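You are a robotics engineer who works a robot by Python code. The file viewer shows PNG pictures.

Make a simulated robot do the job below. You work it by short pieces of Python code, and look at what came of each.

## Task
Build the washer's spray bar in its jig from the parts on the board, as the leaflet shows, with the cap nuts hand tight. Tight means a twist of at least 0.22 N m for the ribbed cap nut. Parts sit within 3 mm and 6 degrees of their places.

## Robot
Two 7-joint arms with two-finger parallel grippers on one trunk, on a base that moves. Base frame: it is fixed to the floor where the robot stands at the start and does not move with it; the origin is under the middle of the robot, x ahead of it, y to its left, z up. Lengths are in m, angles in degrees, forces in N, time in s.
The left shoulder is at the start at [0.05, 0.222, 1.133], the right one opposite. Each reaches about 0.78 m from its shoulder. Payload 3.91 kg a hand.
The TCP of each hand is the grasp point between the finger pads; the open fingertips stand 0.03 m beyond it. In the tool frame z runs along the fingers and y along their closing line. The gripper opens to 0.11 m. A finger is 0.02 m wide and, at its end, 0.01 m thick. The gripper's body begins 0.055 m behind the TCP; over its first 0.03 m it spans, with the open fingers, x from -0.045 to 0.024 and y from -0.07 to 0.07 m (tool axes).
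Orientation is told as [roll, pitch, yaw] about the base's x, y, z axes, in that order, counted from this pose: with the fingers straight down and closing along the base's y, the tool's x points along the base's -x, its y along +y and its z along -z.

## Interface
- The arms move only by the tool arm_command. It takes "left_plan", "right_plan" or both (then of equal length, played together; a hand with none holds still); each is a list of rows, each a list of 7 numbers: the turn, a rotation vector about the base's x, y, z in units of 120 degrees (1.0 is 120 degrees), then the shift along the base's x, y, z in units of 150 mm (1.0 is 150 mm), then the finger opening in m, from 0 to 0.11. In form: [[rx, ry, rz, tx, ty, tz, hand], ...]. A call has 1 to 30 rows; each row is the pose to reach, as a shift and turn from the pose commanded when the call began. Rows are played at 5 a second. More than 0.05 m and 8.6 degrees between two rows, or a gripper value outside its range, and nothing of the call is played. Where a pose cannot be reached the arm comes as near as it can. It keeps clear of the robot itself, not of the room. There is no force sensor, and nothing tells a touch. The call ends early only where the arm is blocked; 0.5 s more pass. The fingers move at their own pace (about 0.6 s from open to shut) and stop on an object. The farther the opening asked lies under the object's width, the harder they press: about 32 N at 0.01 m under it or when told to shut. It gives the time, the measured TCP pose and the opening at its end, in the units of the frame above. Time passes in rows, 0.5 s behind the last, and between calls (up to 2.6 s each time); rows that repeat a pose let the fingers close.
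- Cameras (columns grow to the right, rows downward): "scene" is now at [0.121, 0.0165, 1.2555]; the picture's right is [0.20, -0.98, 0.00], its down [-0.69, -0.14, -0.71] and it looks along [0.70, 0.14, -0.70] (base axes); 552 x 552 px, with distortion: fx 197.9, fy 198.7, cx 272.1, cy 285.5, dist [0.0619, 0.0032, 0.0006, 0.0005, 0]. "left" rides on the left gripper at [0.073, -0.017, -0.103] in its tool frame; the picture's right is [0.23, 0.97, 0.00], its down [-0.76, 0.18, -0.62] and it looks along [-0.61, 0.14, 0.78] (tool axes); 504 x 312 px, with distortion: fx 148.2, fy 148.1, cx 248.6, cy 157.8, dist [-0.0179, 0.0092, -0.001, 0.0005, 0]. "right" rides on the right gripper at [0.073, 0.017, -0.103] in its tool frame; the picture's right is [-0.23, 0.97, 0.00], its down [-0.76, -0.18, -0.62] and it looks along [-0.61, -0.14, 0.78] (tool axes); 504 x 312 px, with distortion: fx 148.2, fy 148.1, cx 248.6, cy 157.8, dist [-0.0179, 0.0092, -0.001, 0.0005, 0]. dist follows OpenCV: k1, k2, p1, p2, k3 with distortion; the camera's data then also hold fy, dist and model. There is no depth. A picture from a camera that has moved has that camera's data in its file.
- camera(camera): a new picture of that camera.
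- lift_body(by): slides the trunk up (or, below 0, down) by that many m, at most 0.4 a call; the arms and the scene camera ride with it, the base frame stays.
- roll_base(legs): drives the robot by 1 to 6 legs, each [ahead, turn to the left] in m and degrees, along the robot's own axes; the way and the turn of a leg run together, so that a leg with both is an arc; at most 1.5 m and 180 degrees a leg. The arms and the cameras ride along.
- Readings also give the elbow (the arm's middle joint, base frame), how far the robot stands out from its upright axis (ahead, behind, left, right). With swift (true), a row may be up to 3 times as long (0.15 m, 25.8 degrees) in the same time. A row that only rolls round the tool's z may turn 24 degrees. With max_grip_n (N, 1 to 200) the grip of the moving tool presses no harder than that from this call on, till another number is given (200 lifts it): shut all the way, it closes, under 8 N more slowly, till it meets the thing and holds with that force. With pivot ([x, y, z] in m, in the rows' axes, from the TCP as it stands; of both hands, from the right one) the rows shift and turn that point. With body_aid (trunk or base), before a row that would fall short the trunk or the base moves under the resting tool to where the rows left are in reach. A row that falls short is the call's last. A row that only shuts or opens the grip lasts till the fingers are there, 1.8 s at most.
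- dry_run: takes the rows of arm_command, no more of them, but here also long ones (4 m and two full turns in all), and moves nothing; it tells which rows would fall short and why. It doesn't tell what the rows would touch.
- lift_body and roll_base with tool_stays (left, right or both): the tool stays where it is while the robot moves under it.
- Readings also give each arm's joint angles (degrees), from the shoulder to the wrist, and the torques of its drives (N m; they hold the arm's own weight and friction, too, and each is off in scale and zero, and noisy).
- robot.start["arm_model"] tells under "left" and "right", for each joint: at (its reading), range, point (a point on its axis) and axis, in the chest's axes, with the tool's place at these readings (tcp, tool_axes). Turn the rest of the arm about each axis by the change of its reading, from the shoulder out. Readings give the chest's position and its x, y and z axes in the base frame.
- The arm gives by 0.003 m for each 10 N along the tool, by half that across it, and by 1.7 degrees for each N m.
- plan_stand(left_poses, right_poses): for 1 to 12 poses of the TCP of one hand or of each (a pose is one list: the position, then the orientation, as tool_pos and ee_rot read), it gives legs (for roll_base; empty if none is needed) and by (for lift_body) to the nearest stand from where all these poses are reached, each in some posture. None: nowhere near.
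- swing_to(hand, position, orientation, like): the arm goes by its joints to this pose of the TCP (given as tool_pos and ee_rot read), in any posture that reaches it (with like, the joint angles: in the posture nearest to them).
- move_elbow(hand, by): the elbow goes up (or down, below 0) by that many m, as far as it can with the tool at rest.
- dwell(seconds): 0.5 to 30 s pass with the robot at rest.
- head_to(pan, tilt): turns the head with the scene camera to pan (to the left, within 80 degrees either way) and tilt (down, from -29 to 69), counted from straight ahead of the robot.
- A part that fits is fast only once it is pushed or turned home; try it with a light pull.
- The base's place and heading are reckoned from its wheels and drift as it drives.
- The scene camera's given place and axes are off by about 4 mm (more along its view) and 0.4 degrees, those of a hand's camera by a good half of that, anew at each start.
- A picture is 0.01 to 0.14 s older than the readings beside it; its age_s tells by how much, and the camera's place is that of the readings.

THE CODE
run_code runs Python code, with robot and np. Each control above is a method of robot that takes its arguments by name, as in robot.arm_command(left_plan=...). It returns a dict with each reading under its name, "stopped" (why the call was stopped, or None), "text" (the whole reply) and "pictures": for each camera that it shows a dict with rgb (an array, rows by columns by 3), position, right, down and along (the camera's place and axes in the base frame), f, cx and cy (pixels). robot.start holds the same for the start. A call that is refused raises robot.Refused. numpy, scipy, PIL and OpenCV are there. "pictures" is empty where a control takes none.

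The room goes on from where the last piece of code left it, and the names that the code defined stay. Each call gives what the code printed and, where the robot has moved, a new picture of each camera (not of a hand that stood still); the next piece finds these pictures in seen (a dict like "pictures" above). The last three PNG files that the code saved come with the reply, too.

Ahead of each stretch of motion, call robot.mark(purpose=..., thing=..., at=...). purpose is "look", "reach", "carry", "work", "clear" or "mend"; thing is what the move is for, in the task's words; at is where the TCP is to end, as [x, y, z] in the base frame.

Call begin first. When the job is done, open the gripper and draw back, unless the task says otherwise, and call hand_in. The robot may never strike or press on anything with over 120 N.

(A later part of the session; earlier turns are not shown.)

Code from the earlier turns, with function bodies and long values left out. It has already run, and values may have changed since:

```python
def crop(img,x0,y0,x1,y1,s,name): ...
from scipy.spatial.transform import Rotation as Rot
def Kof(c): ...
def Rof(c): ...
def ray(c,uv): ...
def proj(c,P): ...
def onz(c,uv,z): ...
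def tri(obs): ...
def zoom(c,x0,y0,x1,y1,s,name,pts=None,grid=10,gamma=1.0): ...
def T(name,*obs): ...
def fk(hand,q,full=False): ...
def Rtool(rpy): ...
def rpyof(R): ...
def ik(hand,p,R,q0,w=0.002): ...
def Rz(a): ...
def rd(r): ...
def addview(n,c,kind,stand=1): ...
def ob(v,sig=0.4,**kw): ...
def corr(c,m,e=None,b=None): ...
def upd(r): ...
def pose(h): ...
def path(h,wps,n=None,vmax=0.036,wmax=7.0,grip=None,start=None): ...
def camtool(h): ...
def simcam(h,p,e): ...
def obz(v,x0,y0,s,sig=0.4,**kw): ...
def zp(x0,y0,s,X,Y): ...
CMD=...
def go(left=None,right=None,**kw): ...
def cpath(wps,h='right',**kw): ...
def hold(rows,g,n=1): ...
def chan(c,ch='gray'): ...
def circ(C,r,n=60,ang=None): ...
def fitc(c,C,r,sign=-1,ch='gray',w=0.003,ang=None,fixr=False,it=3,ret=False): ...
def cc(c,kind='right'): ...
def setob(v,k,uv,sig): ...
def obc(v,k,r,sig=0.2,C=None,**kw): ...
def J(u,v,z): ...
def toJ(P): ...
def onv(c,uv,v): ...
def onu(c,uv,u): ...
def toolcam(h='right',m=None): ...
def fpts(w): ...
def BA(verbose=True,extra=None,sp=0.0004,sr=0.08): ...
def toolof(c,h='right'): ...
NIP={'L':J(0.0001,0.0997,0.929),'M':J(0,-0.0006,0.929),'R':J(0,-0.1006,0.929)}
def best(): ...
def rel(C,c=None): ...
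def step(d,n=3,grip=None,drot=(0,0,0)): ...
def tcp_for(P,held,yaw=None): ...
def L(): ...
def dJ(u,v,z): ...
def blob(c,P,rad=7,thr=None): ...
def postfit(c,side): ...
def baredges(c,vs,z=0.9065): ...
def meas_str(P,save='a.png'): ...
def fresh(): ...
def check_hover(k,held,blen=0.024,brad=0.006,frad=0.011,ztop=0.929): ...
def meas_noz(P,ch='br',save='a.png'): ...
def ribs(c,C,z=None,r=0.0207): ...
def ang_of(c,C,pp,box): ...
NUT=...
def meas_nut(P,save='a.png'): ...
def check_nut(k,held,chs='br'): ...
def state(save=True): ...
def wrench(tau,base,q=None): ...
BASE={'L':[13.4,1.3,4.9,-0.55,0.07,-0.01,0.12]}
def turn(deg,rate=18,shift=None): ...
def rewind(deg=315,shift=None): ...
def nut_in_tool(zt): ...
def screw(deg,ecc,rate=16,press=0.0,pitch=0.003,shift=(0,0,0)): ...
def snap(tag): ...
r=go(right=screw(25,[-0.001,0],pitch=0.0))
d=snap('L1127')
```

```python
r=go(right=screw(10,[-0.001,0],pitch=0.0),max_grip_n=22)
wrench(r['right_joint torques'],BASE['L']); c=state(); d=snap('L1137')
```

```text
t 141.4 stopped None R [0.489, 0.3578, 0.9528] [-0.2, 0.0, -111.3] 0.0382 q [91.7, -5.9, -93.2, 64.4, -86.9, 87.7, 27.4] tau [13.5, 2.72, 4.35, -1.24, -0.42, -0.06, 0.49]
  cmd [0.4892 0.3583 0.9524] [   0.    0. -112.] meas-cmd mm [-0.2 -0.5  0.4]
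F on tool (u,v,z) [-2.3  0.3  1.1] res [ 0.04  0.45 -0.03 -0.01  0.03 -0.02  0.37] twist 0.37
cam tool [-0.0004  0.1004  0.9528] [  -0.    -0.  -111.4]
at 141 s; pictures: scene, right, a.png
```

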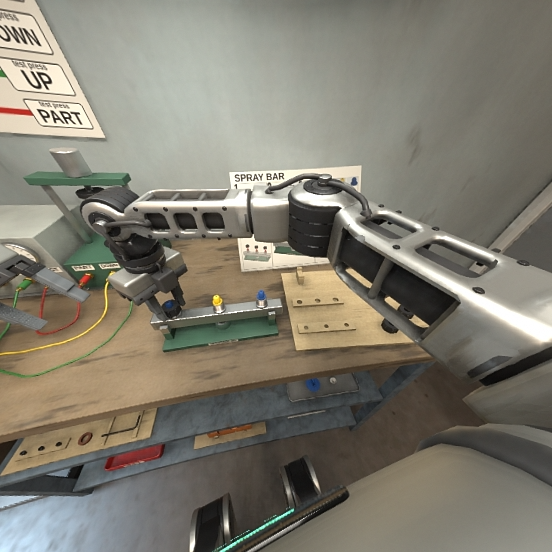

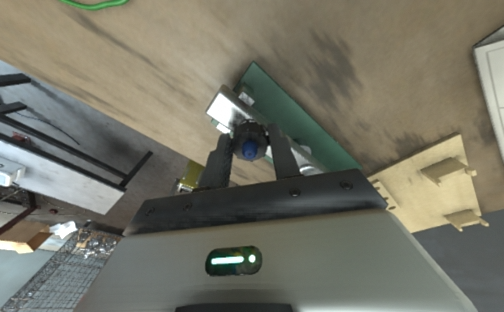

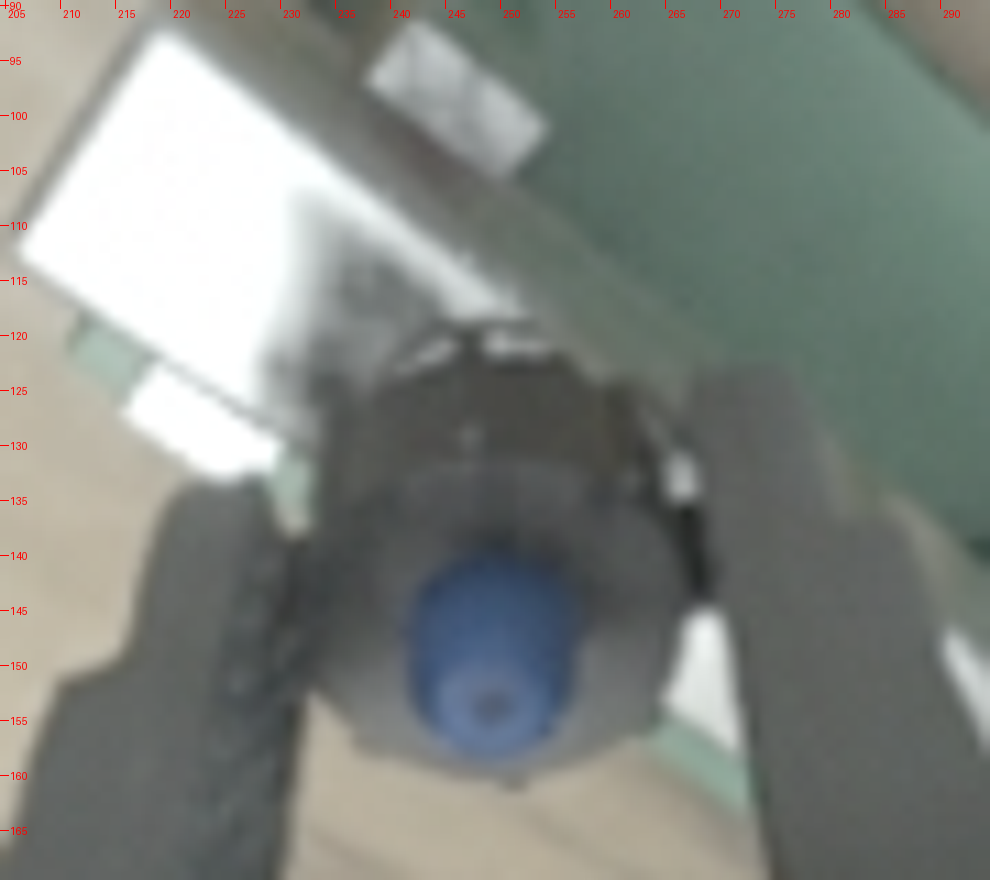

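```python
p=CMD['right'][0]; y0=rpyof(CMD['right'][1])[2]
robot.mark(purpose='clear',thing='cap nut',at=[p[0],p[1],1.0])
r=go(right=[[0,0,0,0,0,0,0.054]])
s=NUT['nutA']; YN=-32.5
robot.mark(purpose='reach',thing='cap nut',at=[s[0],s[1],0.882])
rr=cpath([(p+[0,0,0.045],[0,0,y0]),([0.505,0.27,1.012],[0,0,-98]),([0.553,-0.06,0.985],[0,0,-45]),([s[0],s[1],0.935],[0,0,YN]),([s[0],s[1],0.906],[0,0,YN])],grip=0.054,vmax=0.038)
d=robot.dry_run(right_plan=rr); print(len(rr),d['text'])
if 'every row' in d['text']:
    r=go(right=rr); PL=L(); zoom(PL,40,20,205,110,8,'b.png'); C,p,R=meas_nut(s)
```

```text
t 141.9 stopped None R [0.4916, 0.358, 0.9525] [-0.1, 0.0, -112.0] 0.0539 q [91.6, -5.9, -93.3, 64.2, -87.0, 87.6, 27.8] tau [13.45, 0.95, 5.01, -0.13, 0.09, -0.03, 0.16]
  cmd [0.4892 0.3583 0.9524] [   0.    0. -112.] meas-cmd mm [ 2.4 -0.3  0.1]
22 every row is in reach
t 146.7 stopped None R [0.5677, -0.154, 0.9055] [0.0, 0.1, -32.4] 0.0539 q [79.0, 94.3, -90.2, 122.5, -95.3, 80.3, -93.1] tau [4.49, 1.9, 4.92, -0.14, 0.11, -0.06, 0.14]
  cmd [ 0.5664 -0.1544  0.906 ] [  0.    0.  -32.5] meas-cmd mm [ 1.3  0.4 -0.5]
tool [ 0.5668 -0.1552  0.9063] [ -0.1642  -0.0581 -32.3727]
far rim [ 0.5688 -0.1563  0.864 ] 0.1 rel [-0.0022  0.0003  0.0423]
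near foot [ 0.5685 -0.1561  0.844 ] 0.08 rel [-0.0019  0.0004  0.0623]
at 147 s; pictures: scene, right, b.png, a.png
```

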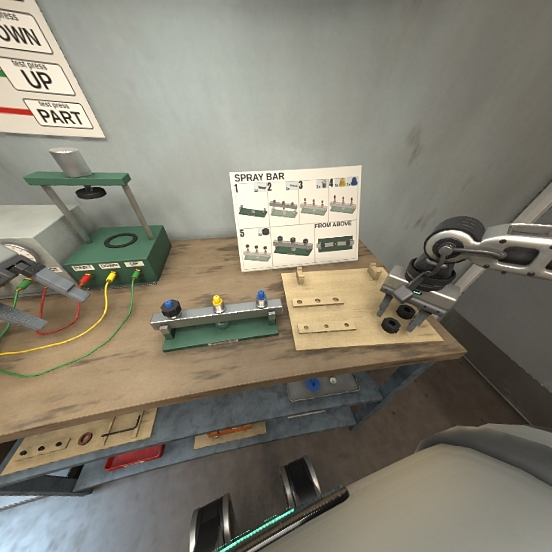

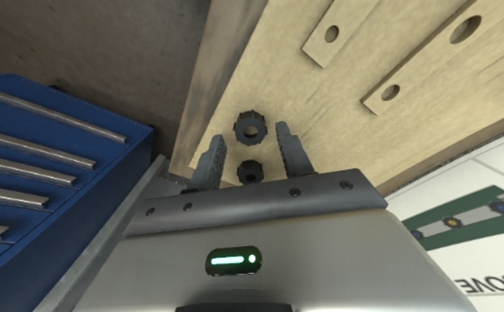

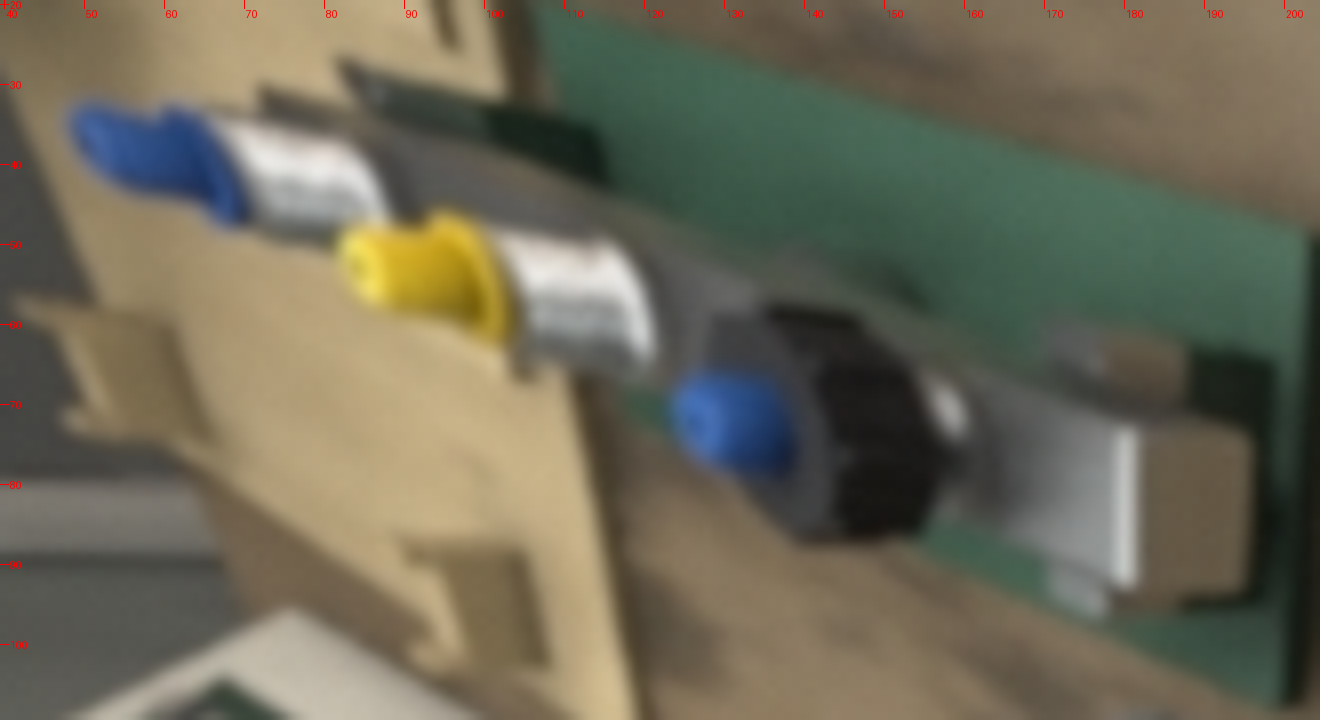

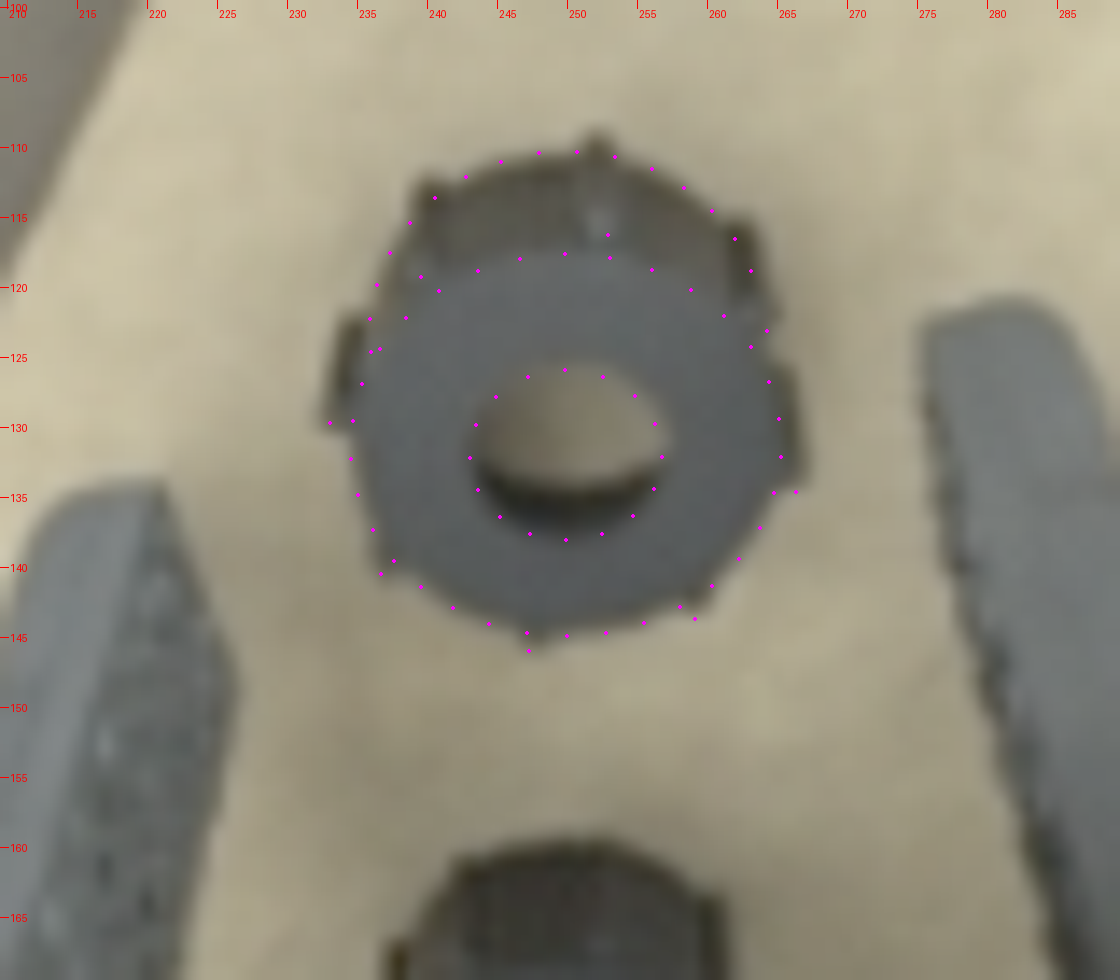

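```python
d=C-p-R@np.array([-0.0008,-0.0003,0])
rr=hold(step([d[0],d[1],0.8825-p[2]],n=4,grip=0.048),0.048,1); rr=hold(rr,0.0,1)
r=go(right=rr,max_grip_n=14)
C,p,R=meas_nut(C); HELD=rel(C); print(HELD)
```

```text
t 148.9 stopped None R [0.5689, -0.1538, 0.8826] [0.0, 0.1, -32.4] 0.0365 q [76.2, 93.1, -92.2, 121.1, -97.8, 76.1, -92.8] tau [4.49, 3.35, 5.0, 0.26, 0.12, -0.02, 0.03]
  cmd [ 0.5678 -0.1547  0.8822] [  0.    0.  -32.5] meas-cmd mm [1.1 0.9 0.4]
tool [ 0.5668 -0.1544  0.8818] [ -0.1389  -0.0739 -32.4295]
far rim [ 0.567  -0.1551  0.864 ] 0.12 rel [-0.0006 -0.0004  0.0178]
near foot [ 0.567  -0.1551  0.844 ] 0.11 rel [-0.0005 -0.0004  0.0378]
[-0.0006 -0.0004  0.0178]
at 149 s; pictures: scene, right, a.png
```

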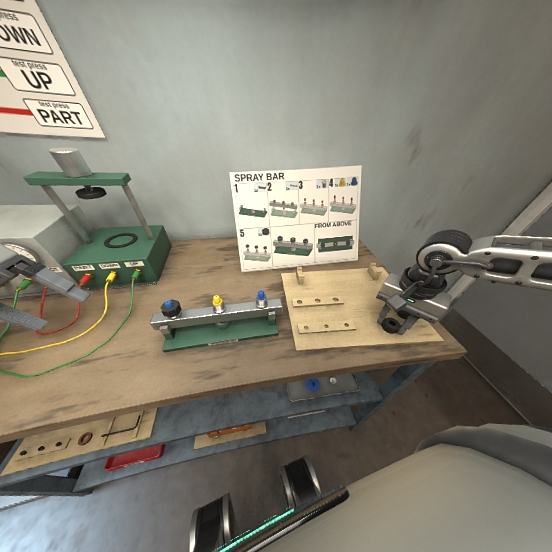

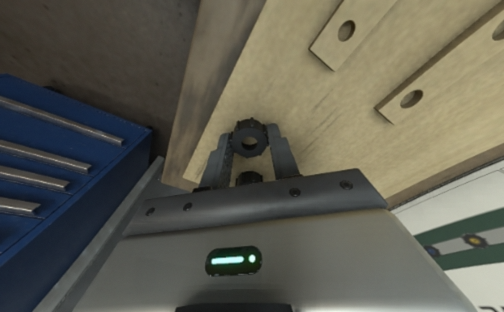

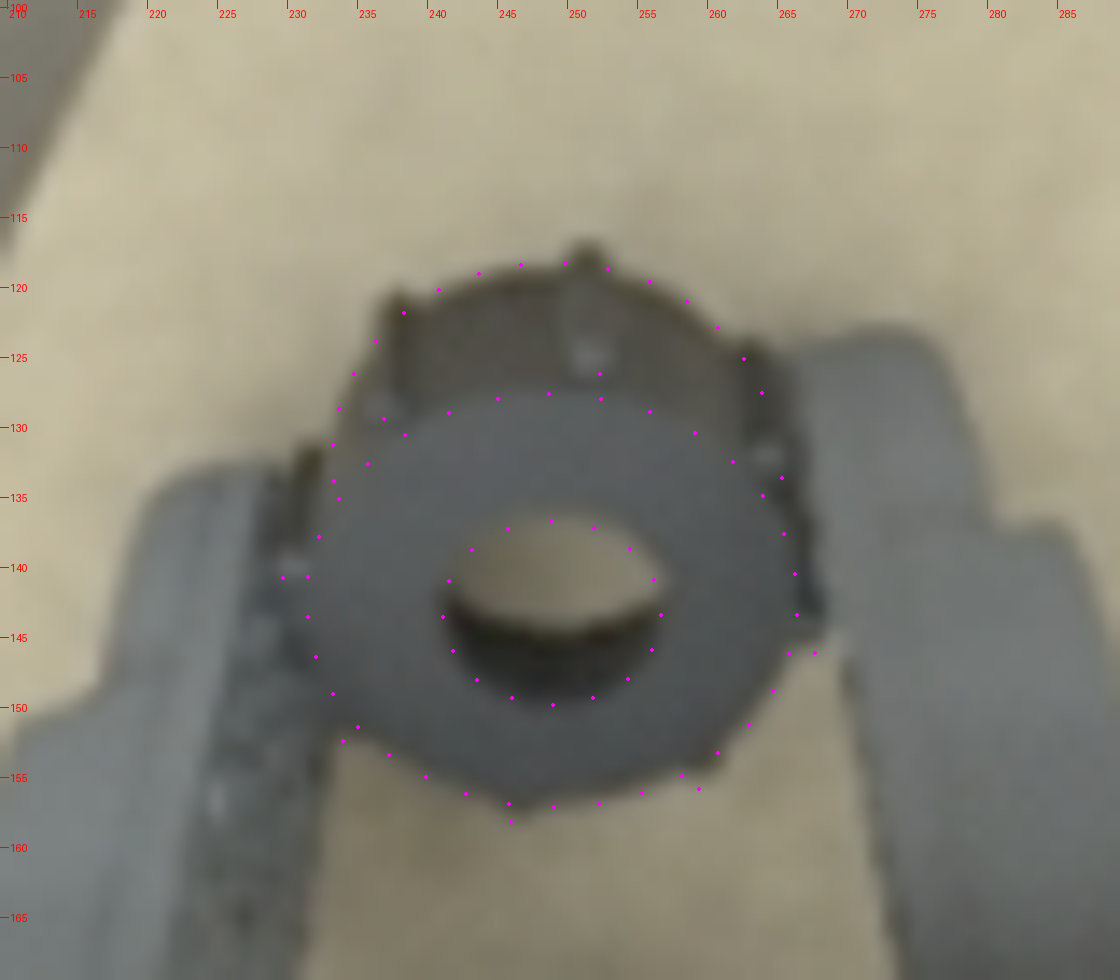

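```python
HELD=np.array([-0.0008,-0.0004,0.0182]); YS=84
t=J(-0.0007,0.0002,0); print(t)
robot.mark(purpose='carry',thing='cap nut',at=[t[0],t[1],0.962])
p=CMD['right'][0]
rr=cpath([(p+[0,0,0.045],[0,0,YN]),([0.56,-0.06,0.995],[0,0,2]),([0.54,0.13,1.018],[0,0,58]),([t[0]+0.004,t[1]-0.016,1.014],[0,0,YS-2]),([t[0],t[1],0.995],[0,0,YS])],vmax=0.038,wmax=7.4)
d=robot.dry_run(right_plan=rr); print(len(rr),d['text'])
def relbar(c,k,v0):
    print('edges',baredges(c,[v0-0.07,v0-0.055,v0-0.04,v0-0.025]).tolist())
    for kk,v,ang in((k,v0,(205,315)),('prev',v0-0.1,(0,120))):
        try:
            C,rad,rms=fitc(c,J(-0.0005,v+0.001,0.9065),0.014,sign=1,w=0.0025,ang=ang,fixr=True); print(kk,'foot',toJ(C),round(rms,2))
        except Exception as e: print(kk,e)
if 'every row' in d['text']:
    r=go(right=rr); c,cl=check_nut('M',HELD); relbar(c,'M',0)
    C,rad,rms=fitc(c,NIP['M']+[0,0,0.004],0.0105,ch='yb',w=0.003,ang=(215,305),fixr=True); print('yellow flange',toJ(C),rad,rms)
    C,rad,rms=fitc(c,NIP['R']+[0,0,0.005],0.0105,ch='br',w=0.003,ang=(-30,140),fixr=True); print('blue flange',toJ(C),rad,rms)
```

```text
[0.5172 0.2615 0.    ]
24 every row is in reach
Traceback (most recent call last):
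  File "code97", line 15, in <module>
    r=go(right=rr); c,cl=check_nut('M',HELD); relbar(c,'M',0)
  File "code20", line 6, in go
    r=_go(left,right,**kw)
  File "code13", line 9, in go
    r=upd(robot.arm_command(**a,**kw)); LOG.append(r)
          ~~~~~~~~~~~~~~~~~^^^^^^^^^^
Refused: row 8 steps farther than a row can; nothing moved
at 149 s; pictures: scene
```

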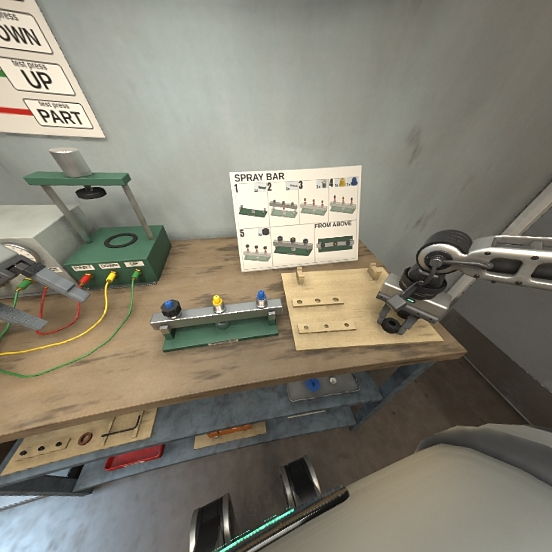

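```python
def okrows(rows):
    a=np.vstack([np.zeros(7),rows]); R=Rot.from_rotvec(np.radians(a[:,:3]*120))
    return np.degrees((R[1:]*R[:-1].inv()).magnitude()).max()<8.5 and np.linalg.norm(np.diff(a[:,3:6],axis=0),axis=1).max()*0.15<0.049
def cpath(wps,h='right',**kw):
    rows=path(h,wps,start=CMD[h],**kw)
    while not okrows(rows) and len(rows)<30:
        kw['n']=len(rows)+1; rows=path(h,wps,start=CMD[h],**kw)
    return rows
rr=cpath([(p+[0,0,0.045],[0,0,YN]),([0.56,-0.06,0.995],[0,0,2]),([0.54,0.13,1.018],[0,0,58]),([t[0]+0.004,t[1]-0.016,1.014],[0,0,YS-2]),([t[0],t[1],0.995],[0,0,YS])],vmax=0.038,wmax=7.4)
print(len(rr))
r=go(right=rr); c,cl=check_nut('M',HELD); relbar(c,'M',0)
C,rad,rms=fitc(c,NIP['M']+[0,0,0.004],0.0105,ch='yb',w=0.003,ang=(215,305),fixr=True); print('yellow flange',toJ(C),rad,rms)
C,rad,rms=fitc(c,NIP['R']+[0,0,0.005],0.0105,ch='br',w=0.003,ang=(-30,140),fixr=True); print('blue flange',toJ(C),rad,rms)
```

```text
25
t 154.2 stopped None R [0.5167, 0.2612, 0.9956] [0.1, 0.0, 83.9] 0.0365 q [91.1, 14.4, -84.8, 88.0, -89.0, 95.5, -164.3] tau [13.4, 1.09, 5.52, -0.03, 0.0, -0.02, 0.12]
  cmd [0.5172 0.2615 0.995 ] [ 0.  0. 84.] meas-cmd mm [-0.5 -0.3  0.6]
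tool [0.5172 0.2607 0.994 ] [ 0.0638 -0.0076 83.8933]
top [-0.0003  0.      0.9758] bottom [-0.0003  0.0001  0.9558] nip [-0.001  -0.0006  0.929 ]
edges [[-70.0, -0.85, 26.48], [-55.0, -0.8, 26.6], [-40.0, -0.79, 26.61], [-25.0, -0.76, 26.78]]
M foot [0.0001 0.0008 0.9065] 0.07
prev foot [ 0.0002 -0.098   0.9065] 0.1
yellow flange [-0.0013  0.0011  0.933 ] 0.0105 0.08897108452142091
blue flange [ 0.0002 -0.0983  0.934 ] 0.0105 0.11878378599090025
at 154 s; pictures: scene, right, a.png, b.png
```

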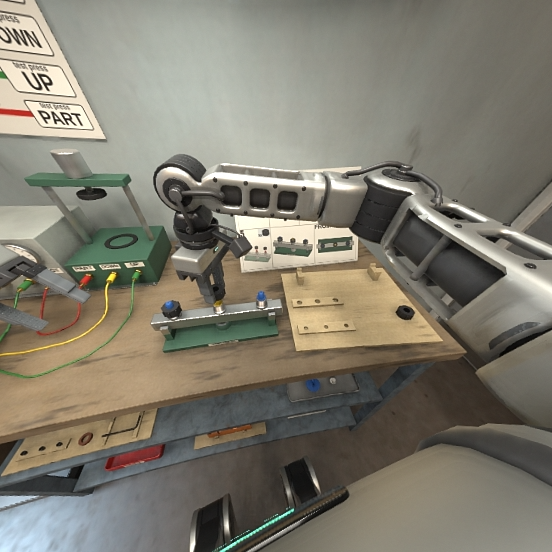

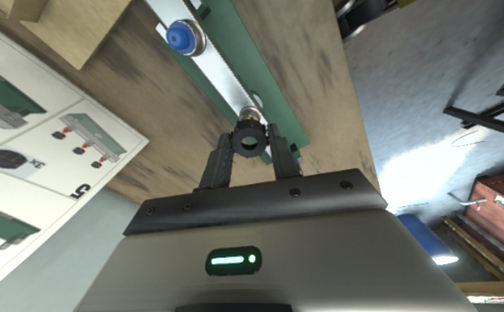

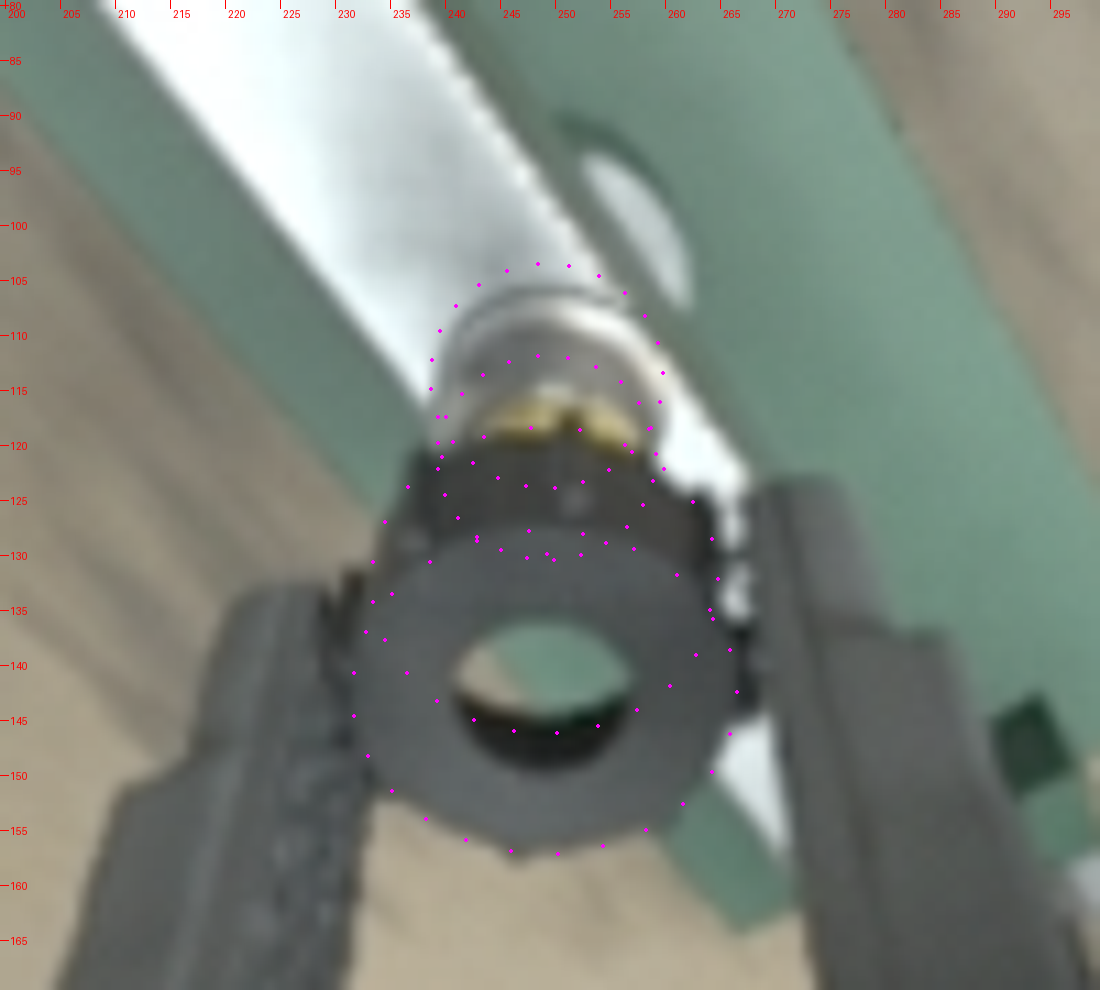

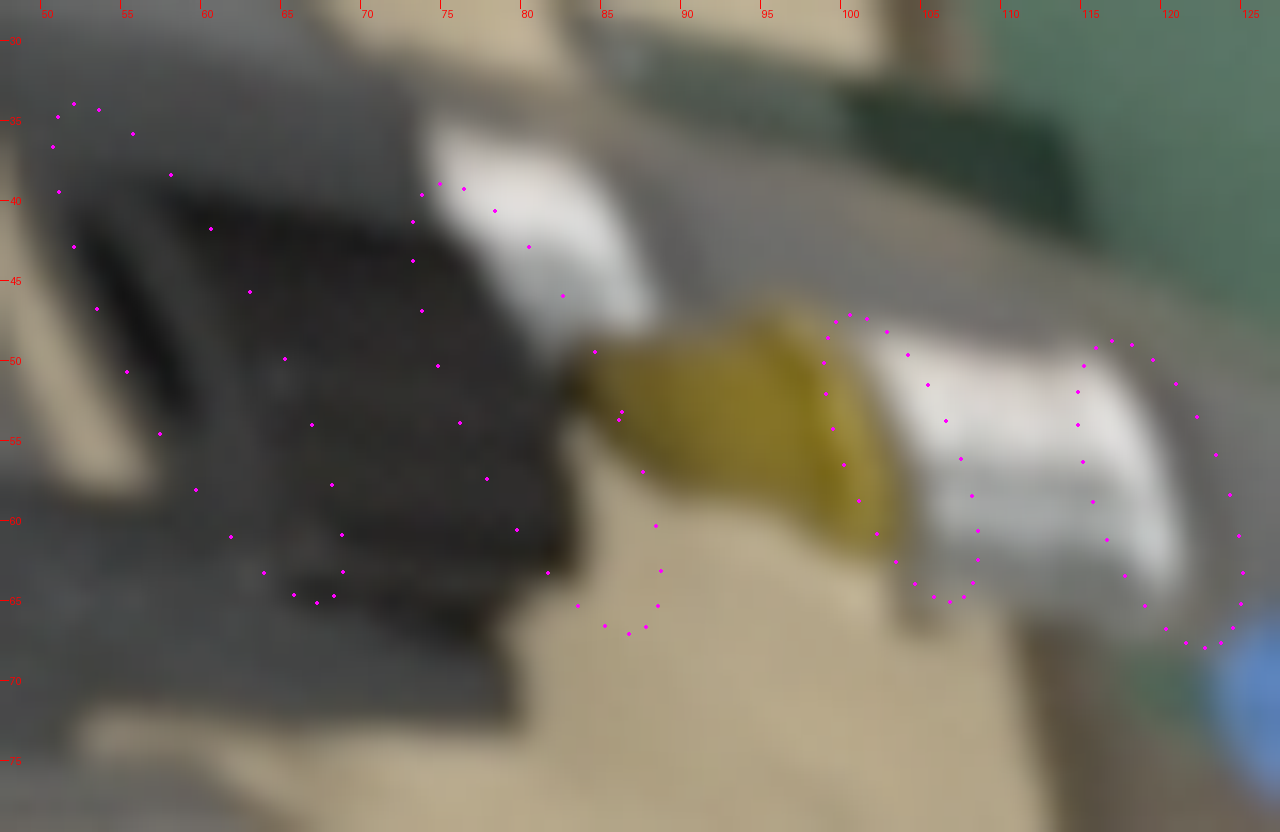

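```python
BASE['M']=[13.2,1.0,5.7,-0.4,0.05,-0.02,0.125]
p=CMD['right'][0]; cor=dJ(0.0,0.0011,0)
rr=cpath([(p+cor+[0,0,-0.006],[0,0,YS]),(np.r_[(p+cor)[:2],0.9598],[0,0,YS])],n=8)
r=go(right=rr); wrench(r['right_joint torques'],BASE['M']); c=state(); d=snap('M0'); zoom(d['left'],60,28,140,80,16,'b.png',grid=5,gamma=0.6)
```

```text
t 156.0 stopped None R [0.5166, 0.2623, 0.9625] [0.0, -0.2, 83.8] 0.0365 q [88.1, 14.3, -86.9, 88.1, -92.0, 92.4, -164.3] tau [9.45, 0.65, 2.95, 0.32, 0.29, 0.28, 0.22]
  cmd [0.5169 0.2625 0.9598] [ 0.  0. 84.] meas-cmd mm [-0.3 -0.2  2.7]
F on tool (u,v,z) [1.5 1.1 8.3] res [-0.13 -0.38  0.06  0.47 -0.06  0.02  0.1 ] twist 0.1
cam tool [0.0009 0.0016 0.9619] [-0.1 -0.2 83.8]
at 156 s; pictures: scene, right, a.png, b.png
```

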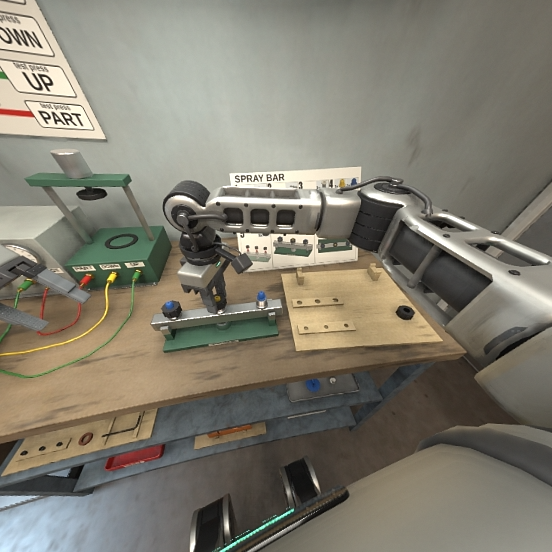

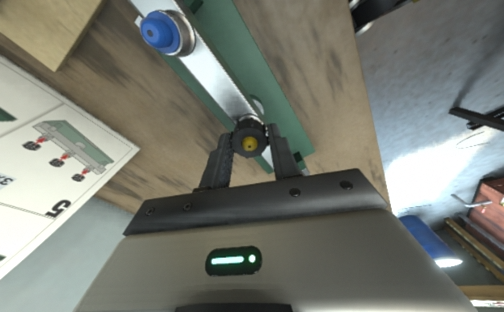

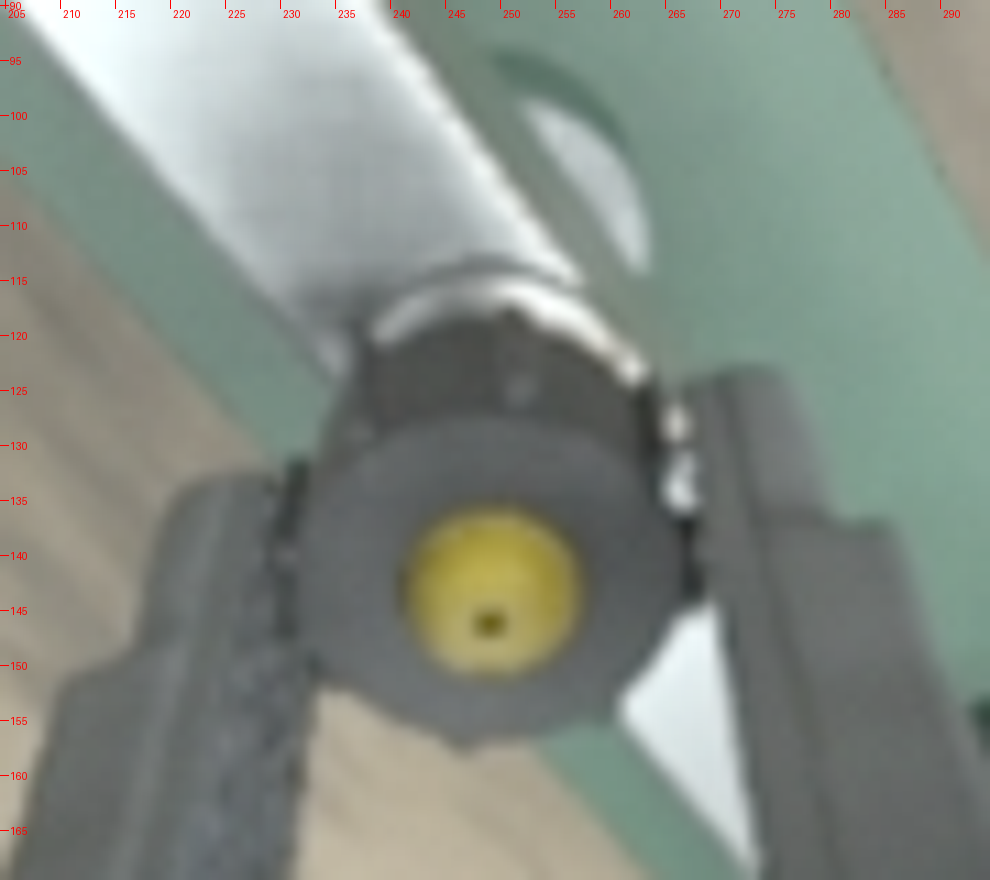

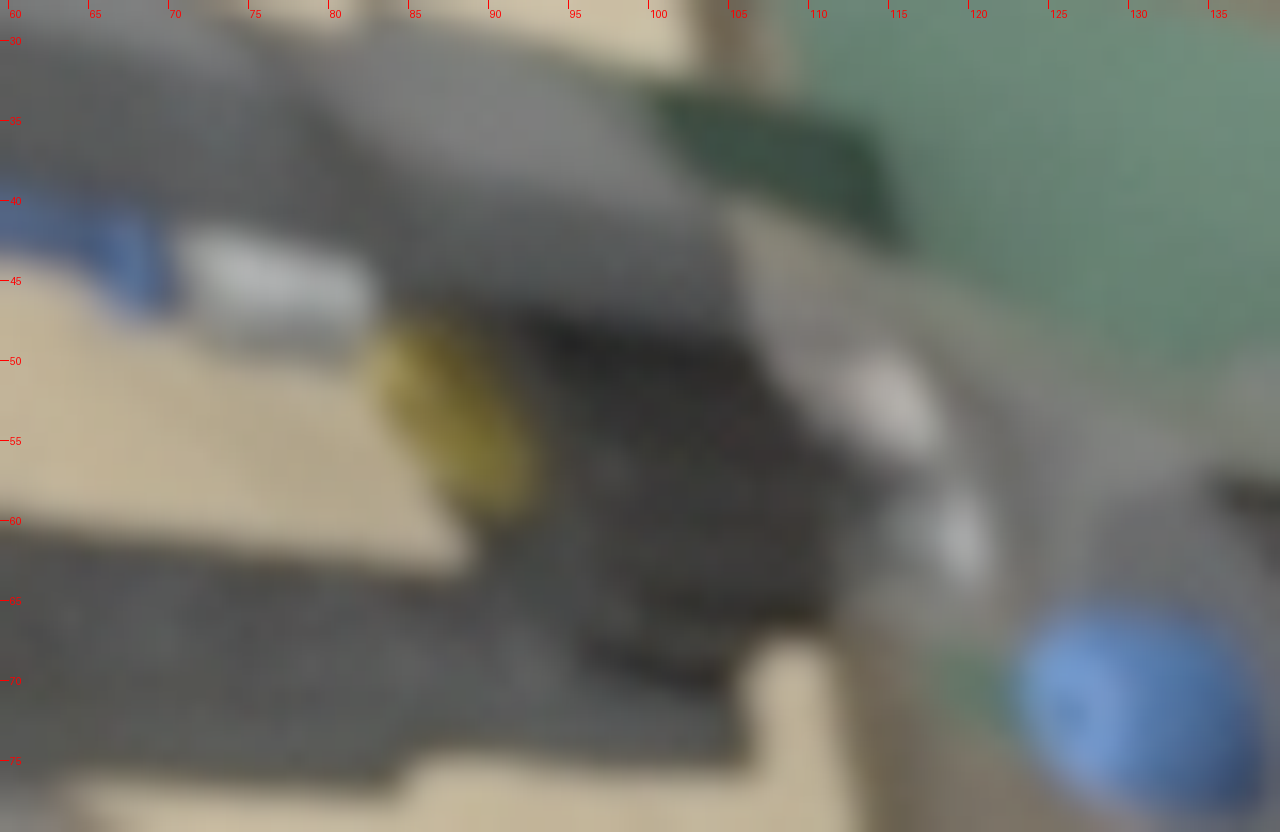

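```python
robot.mark(purpose='work',thing='cap nut',at=[0.517,0.2625,0.954])
r=go(right=screw(330,[0,0],rate=20,pitch=0.0013)); wrench(r['right_joint torques'],BASE['M']); c=state(); d=snap('M330'); zoom(d['left'],60,28,140,80,16,'b.png',grid=5,gamma=0.6)
```

```text
t 160.0 stopped None R [0.5168, 0.2634, 0.9603] [0.1, -0.1, 114.2] 0.0365 q [86.0, 14.0, -85.1, 87.9, -93.9, 93.7, 165.4] tau [11.25, 1.08, 4.63, -0.71, -0.11, 0.44, 0.16]
  cmd [0.5169 0.2625 0.9586] [  0.   0. 114.] meas-cmd mm [-0.1  0.9  1.7]
F on tool (u,v,z) [-0.3  1.9  3.4] res [-0.61 -0.76  0.34 -0.03 -0.04  0.05  0.03] twist 0.04
cam tool [-0.0002  0.0025  0.9604] [  0.   -0.1 114. ]
at 160 s; pictures: scene, right, a.png, b.png
```

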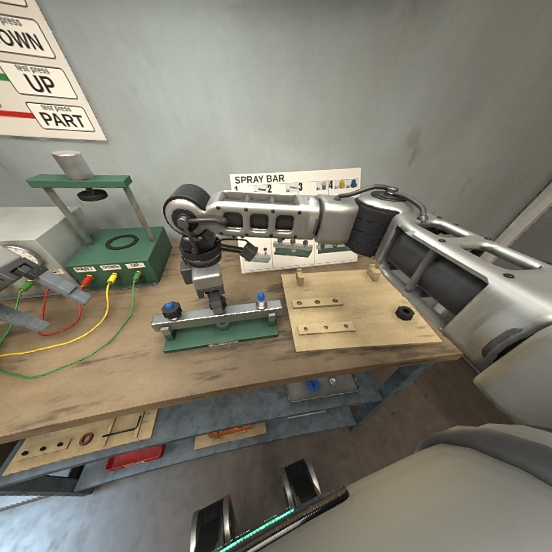

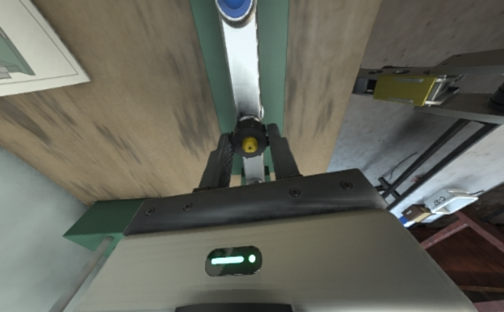

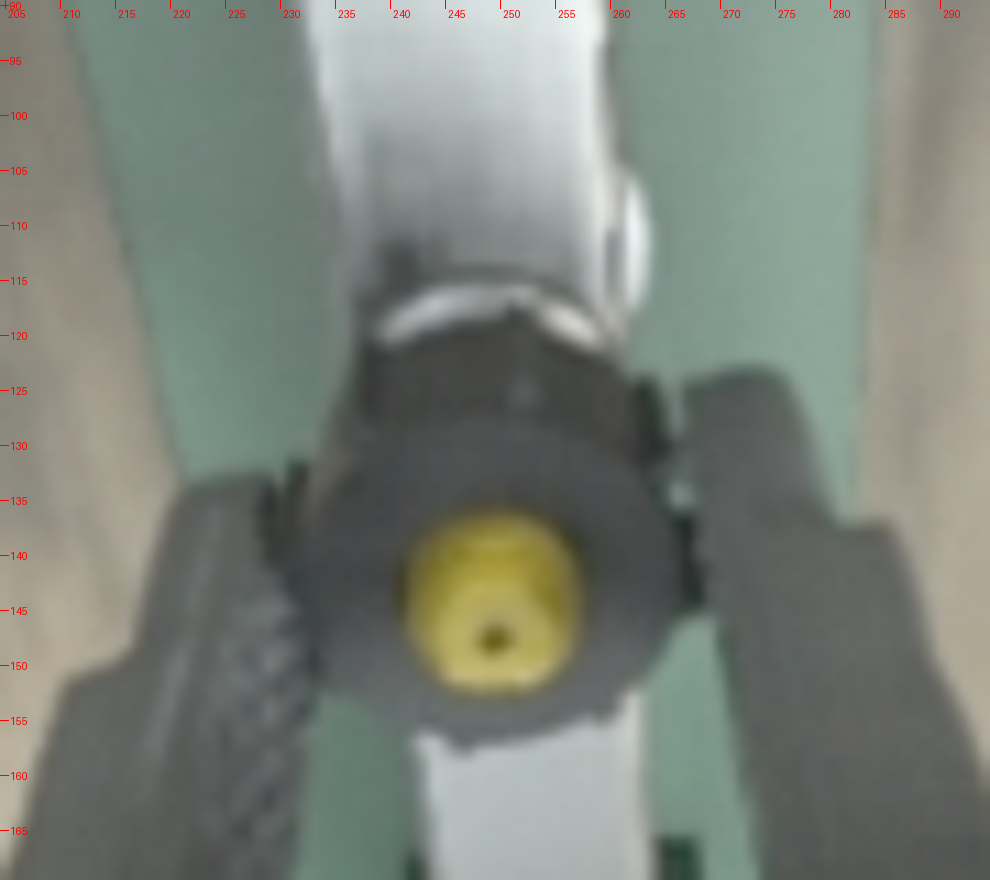

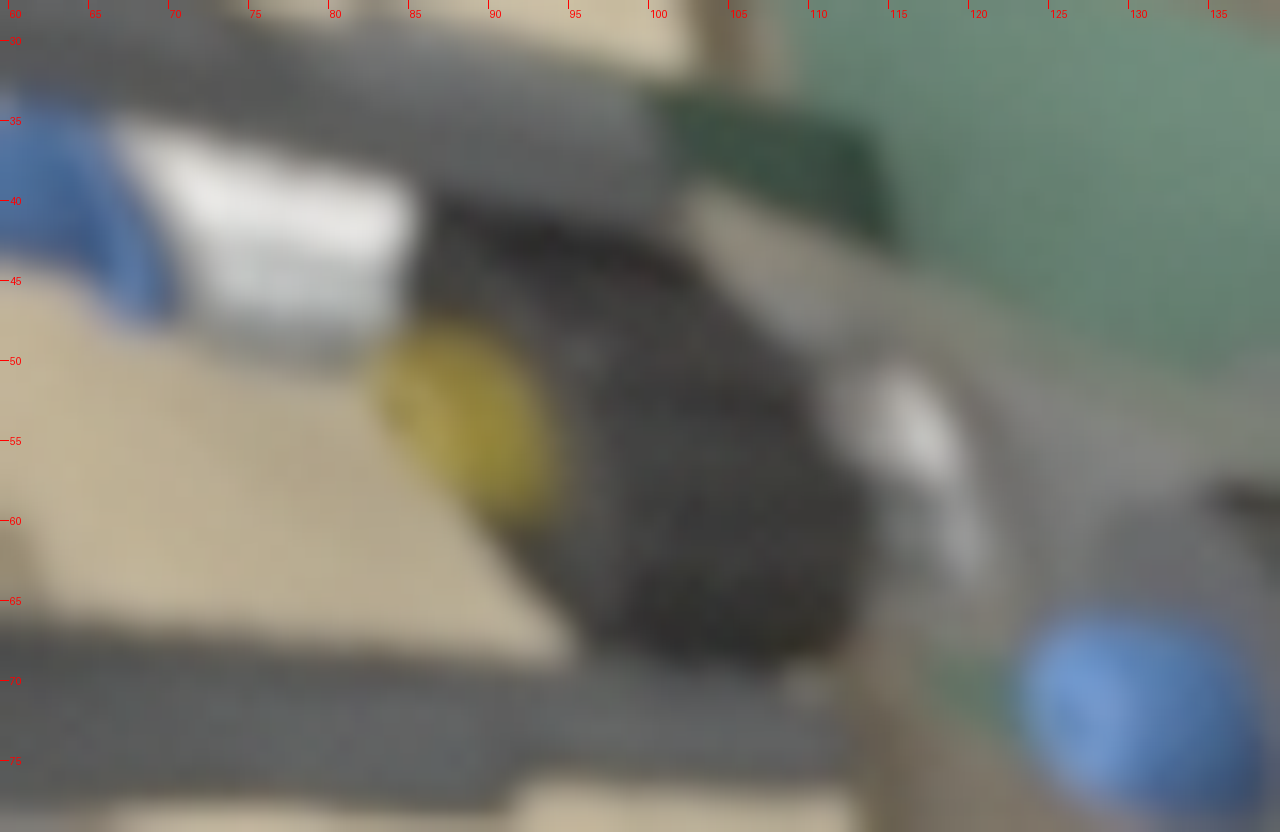

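```python
def regrip_turn(k,deg,back=315,shift=(0,0,0.001),force=14,tag=''):
    r=go(right=rewind(back,shift=shift),max_grip_n=force); wrench(r['right_joint torques'],BASE[k])
    fresh(); C=nut_in_tool(0.0172)
    ecc=[float(np.clip(C[0]+0.0015,-0.002,0.002)),0]; print('ecc',ecc)
    r=go(right=screw(deg,ecc,rate=20,pitch=0.0022,press=0.0013)); wrench(r['right_joint torques'],BASE[k]); state(); snap(k+tag)
    return ecc
ecc=regrip_turn('M',315,shift=dJ(0,0.0007,0.0012),tag='645')
```

```text
t 164.9 stopped None R [0.5178, 0.2655, 0.9609] [0.2, 0.1, 69.1] 0.0365 q [88.5, 14.1, -88.4, 87.6, -91.3, 91.2, -149.7] tau [12.95, 1.0, 5.82, 0.44, 0.12, 0.01, 0.16]
  cmd [0.5167 0.2632 0.9598] [ 0.  0. 69.] meas-cmd mm [1.1 2.3 1.1]
F on tool (u,v,z) [ 0.6  0.  -0.2] res [-0.19  0.14  0.09  0.68 -0.05  0.    0.04] twist 0.04
far rim [-0.0009 -0.0001  0.0172] 0.09 near foot [-0.0004 -0.0011  0.0372] 0.13
ecc [0.0006257014948510143, 0]
t 168.7 stopped None R [0.5163, 0.2637, 0.958] [0.0, 0.0, 114.0] 0.0365 q [85.4, 14.0, -84.8, 87.9, -94.6, 94.0, 165.5] tau [11.31, 0.17, 4.78, 0.15, 0.19, 0.13, 0.16]
  cmd [0.5162 0.2632 0.9566] [  0.   0. 114.] meas-cmd mm [0.1 0.5 1.4]
F on tool (u,v,z) [1.  0.4 3.2] res [-0.39 -0.74  0.17  0.39 -0.07  0.04  0.04] twist 0.04
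cam tool [-0.0011  0.0036  0.9586] [ -0.1   0.1 114. ]
at 169 s; pictures: scene, a.png
```

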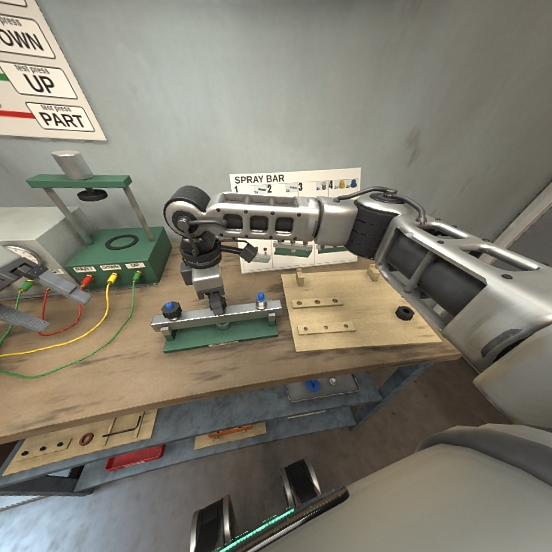

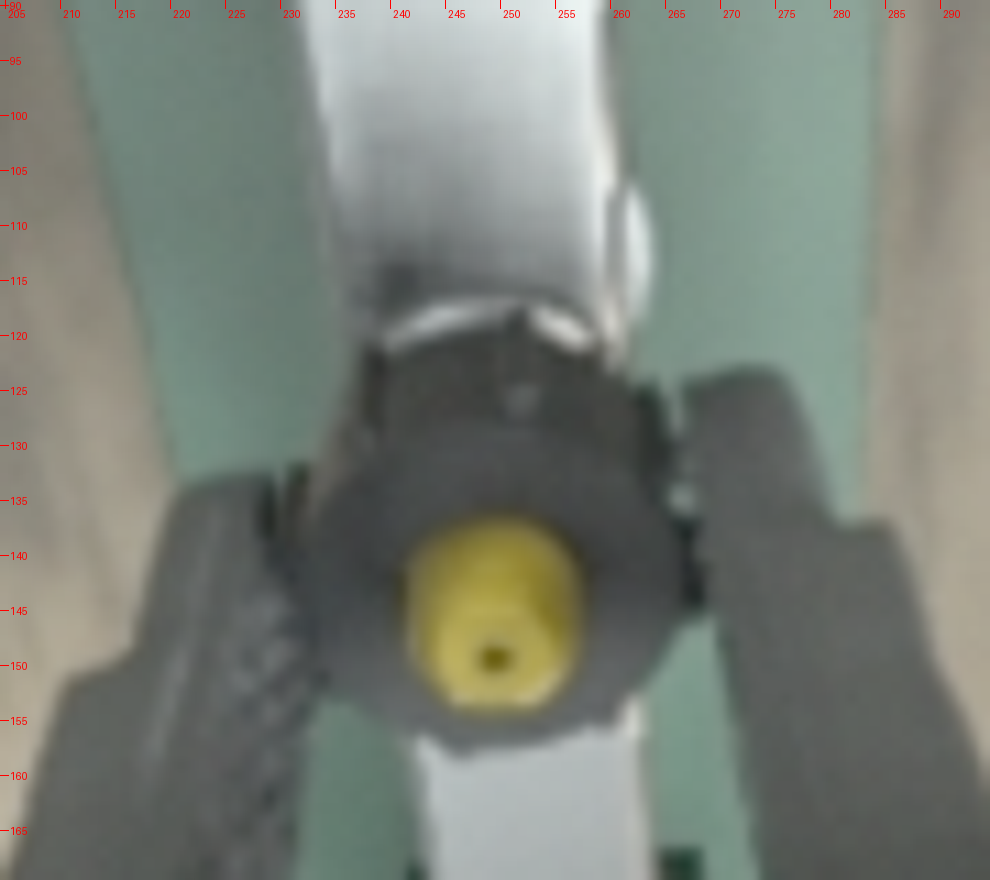

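```python
robot.mark(purpose='work',thing='middle cap nut',at=[0.5162,0.2632,0.955])
ecc=regrip_turn('M',315,shift=dJ(0,0,0.0012),tag='960')
```

```text
t 173.6 stopped None R [0.5186, 0.264, 0.9577] [0.0, -0.1, 69.2] 0.0365 q [88.4, 14.3, -88.7, 88.0, -91.6, 90.8, -149.6] tau [13.33, 0.8, 5.78, -0.22, 0.11, 0.05, 0.15]
  cmd [0.5162 0.2632 0.9578] [ 0.  0. 69.] meas-cmd mm [ 2.4  0.8 -0.1]
F on tool (u,v,z) [ 0.4  0.2 -0.5] res [ 0.02 -0.18 -0.01  0.09 -0.01  0.01  0.02] twist 0.02
far rim [-0.0016 -0.0003  0.0172] 0.13 near foot [-0.0013 -0.0006  0.0372] 0.06
ecc [-6.0521750120527554e-05, 0]
t 177.4 stopped None R [0.5159, 0.2643, 0.9557] [0.0, 0.0, 113.8] 0.0365 q [85.1, 14.0, -84.7, 87.9, -94.8, 93.9, 165.6] tau [11.18, -0.18, 4.73, 0.32, 0.29, 0.06, 0.23]
  cmd [0.5162 0.2632 0.9546] [  0.   0. 114.] meas-cmd mm [-0.3  1.1  1.1]
F on tool (u,v,z) [ 1.5 -0.   3.4] res [-0.34 -0.83  0.14  0.42 -0.08  0.04  0.11] twist 0.11
cam tool [-0.001   0.0029  0.9556] [ -0.   -0.1 113.7]
at 177 s; pictures: scene, a.png
```

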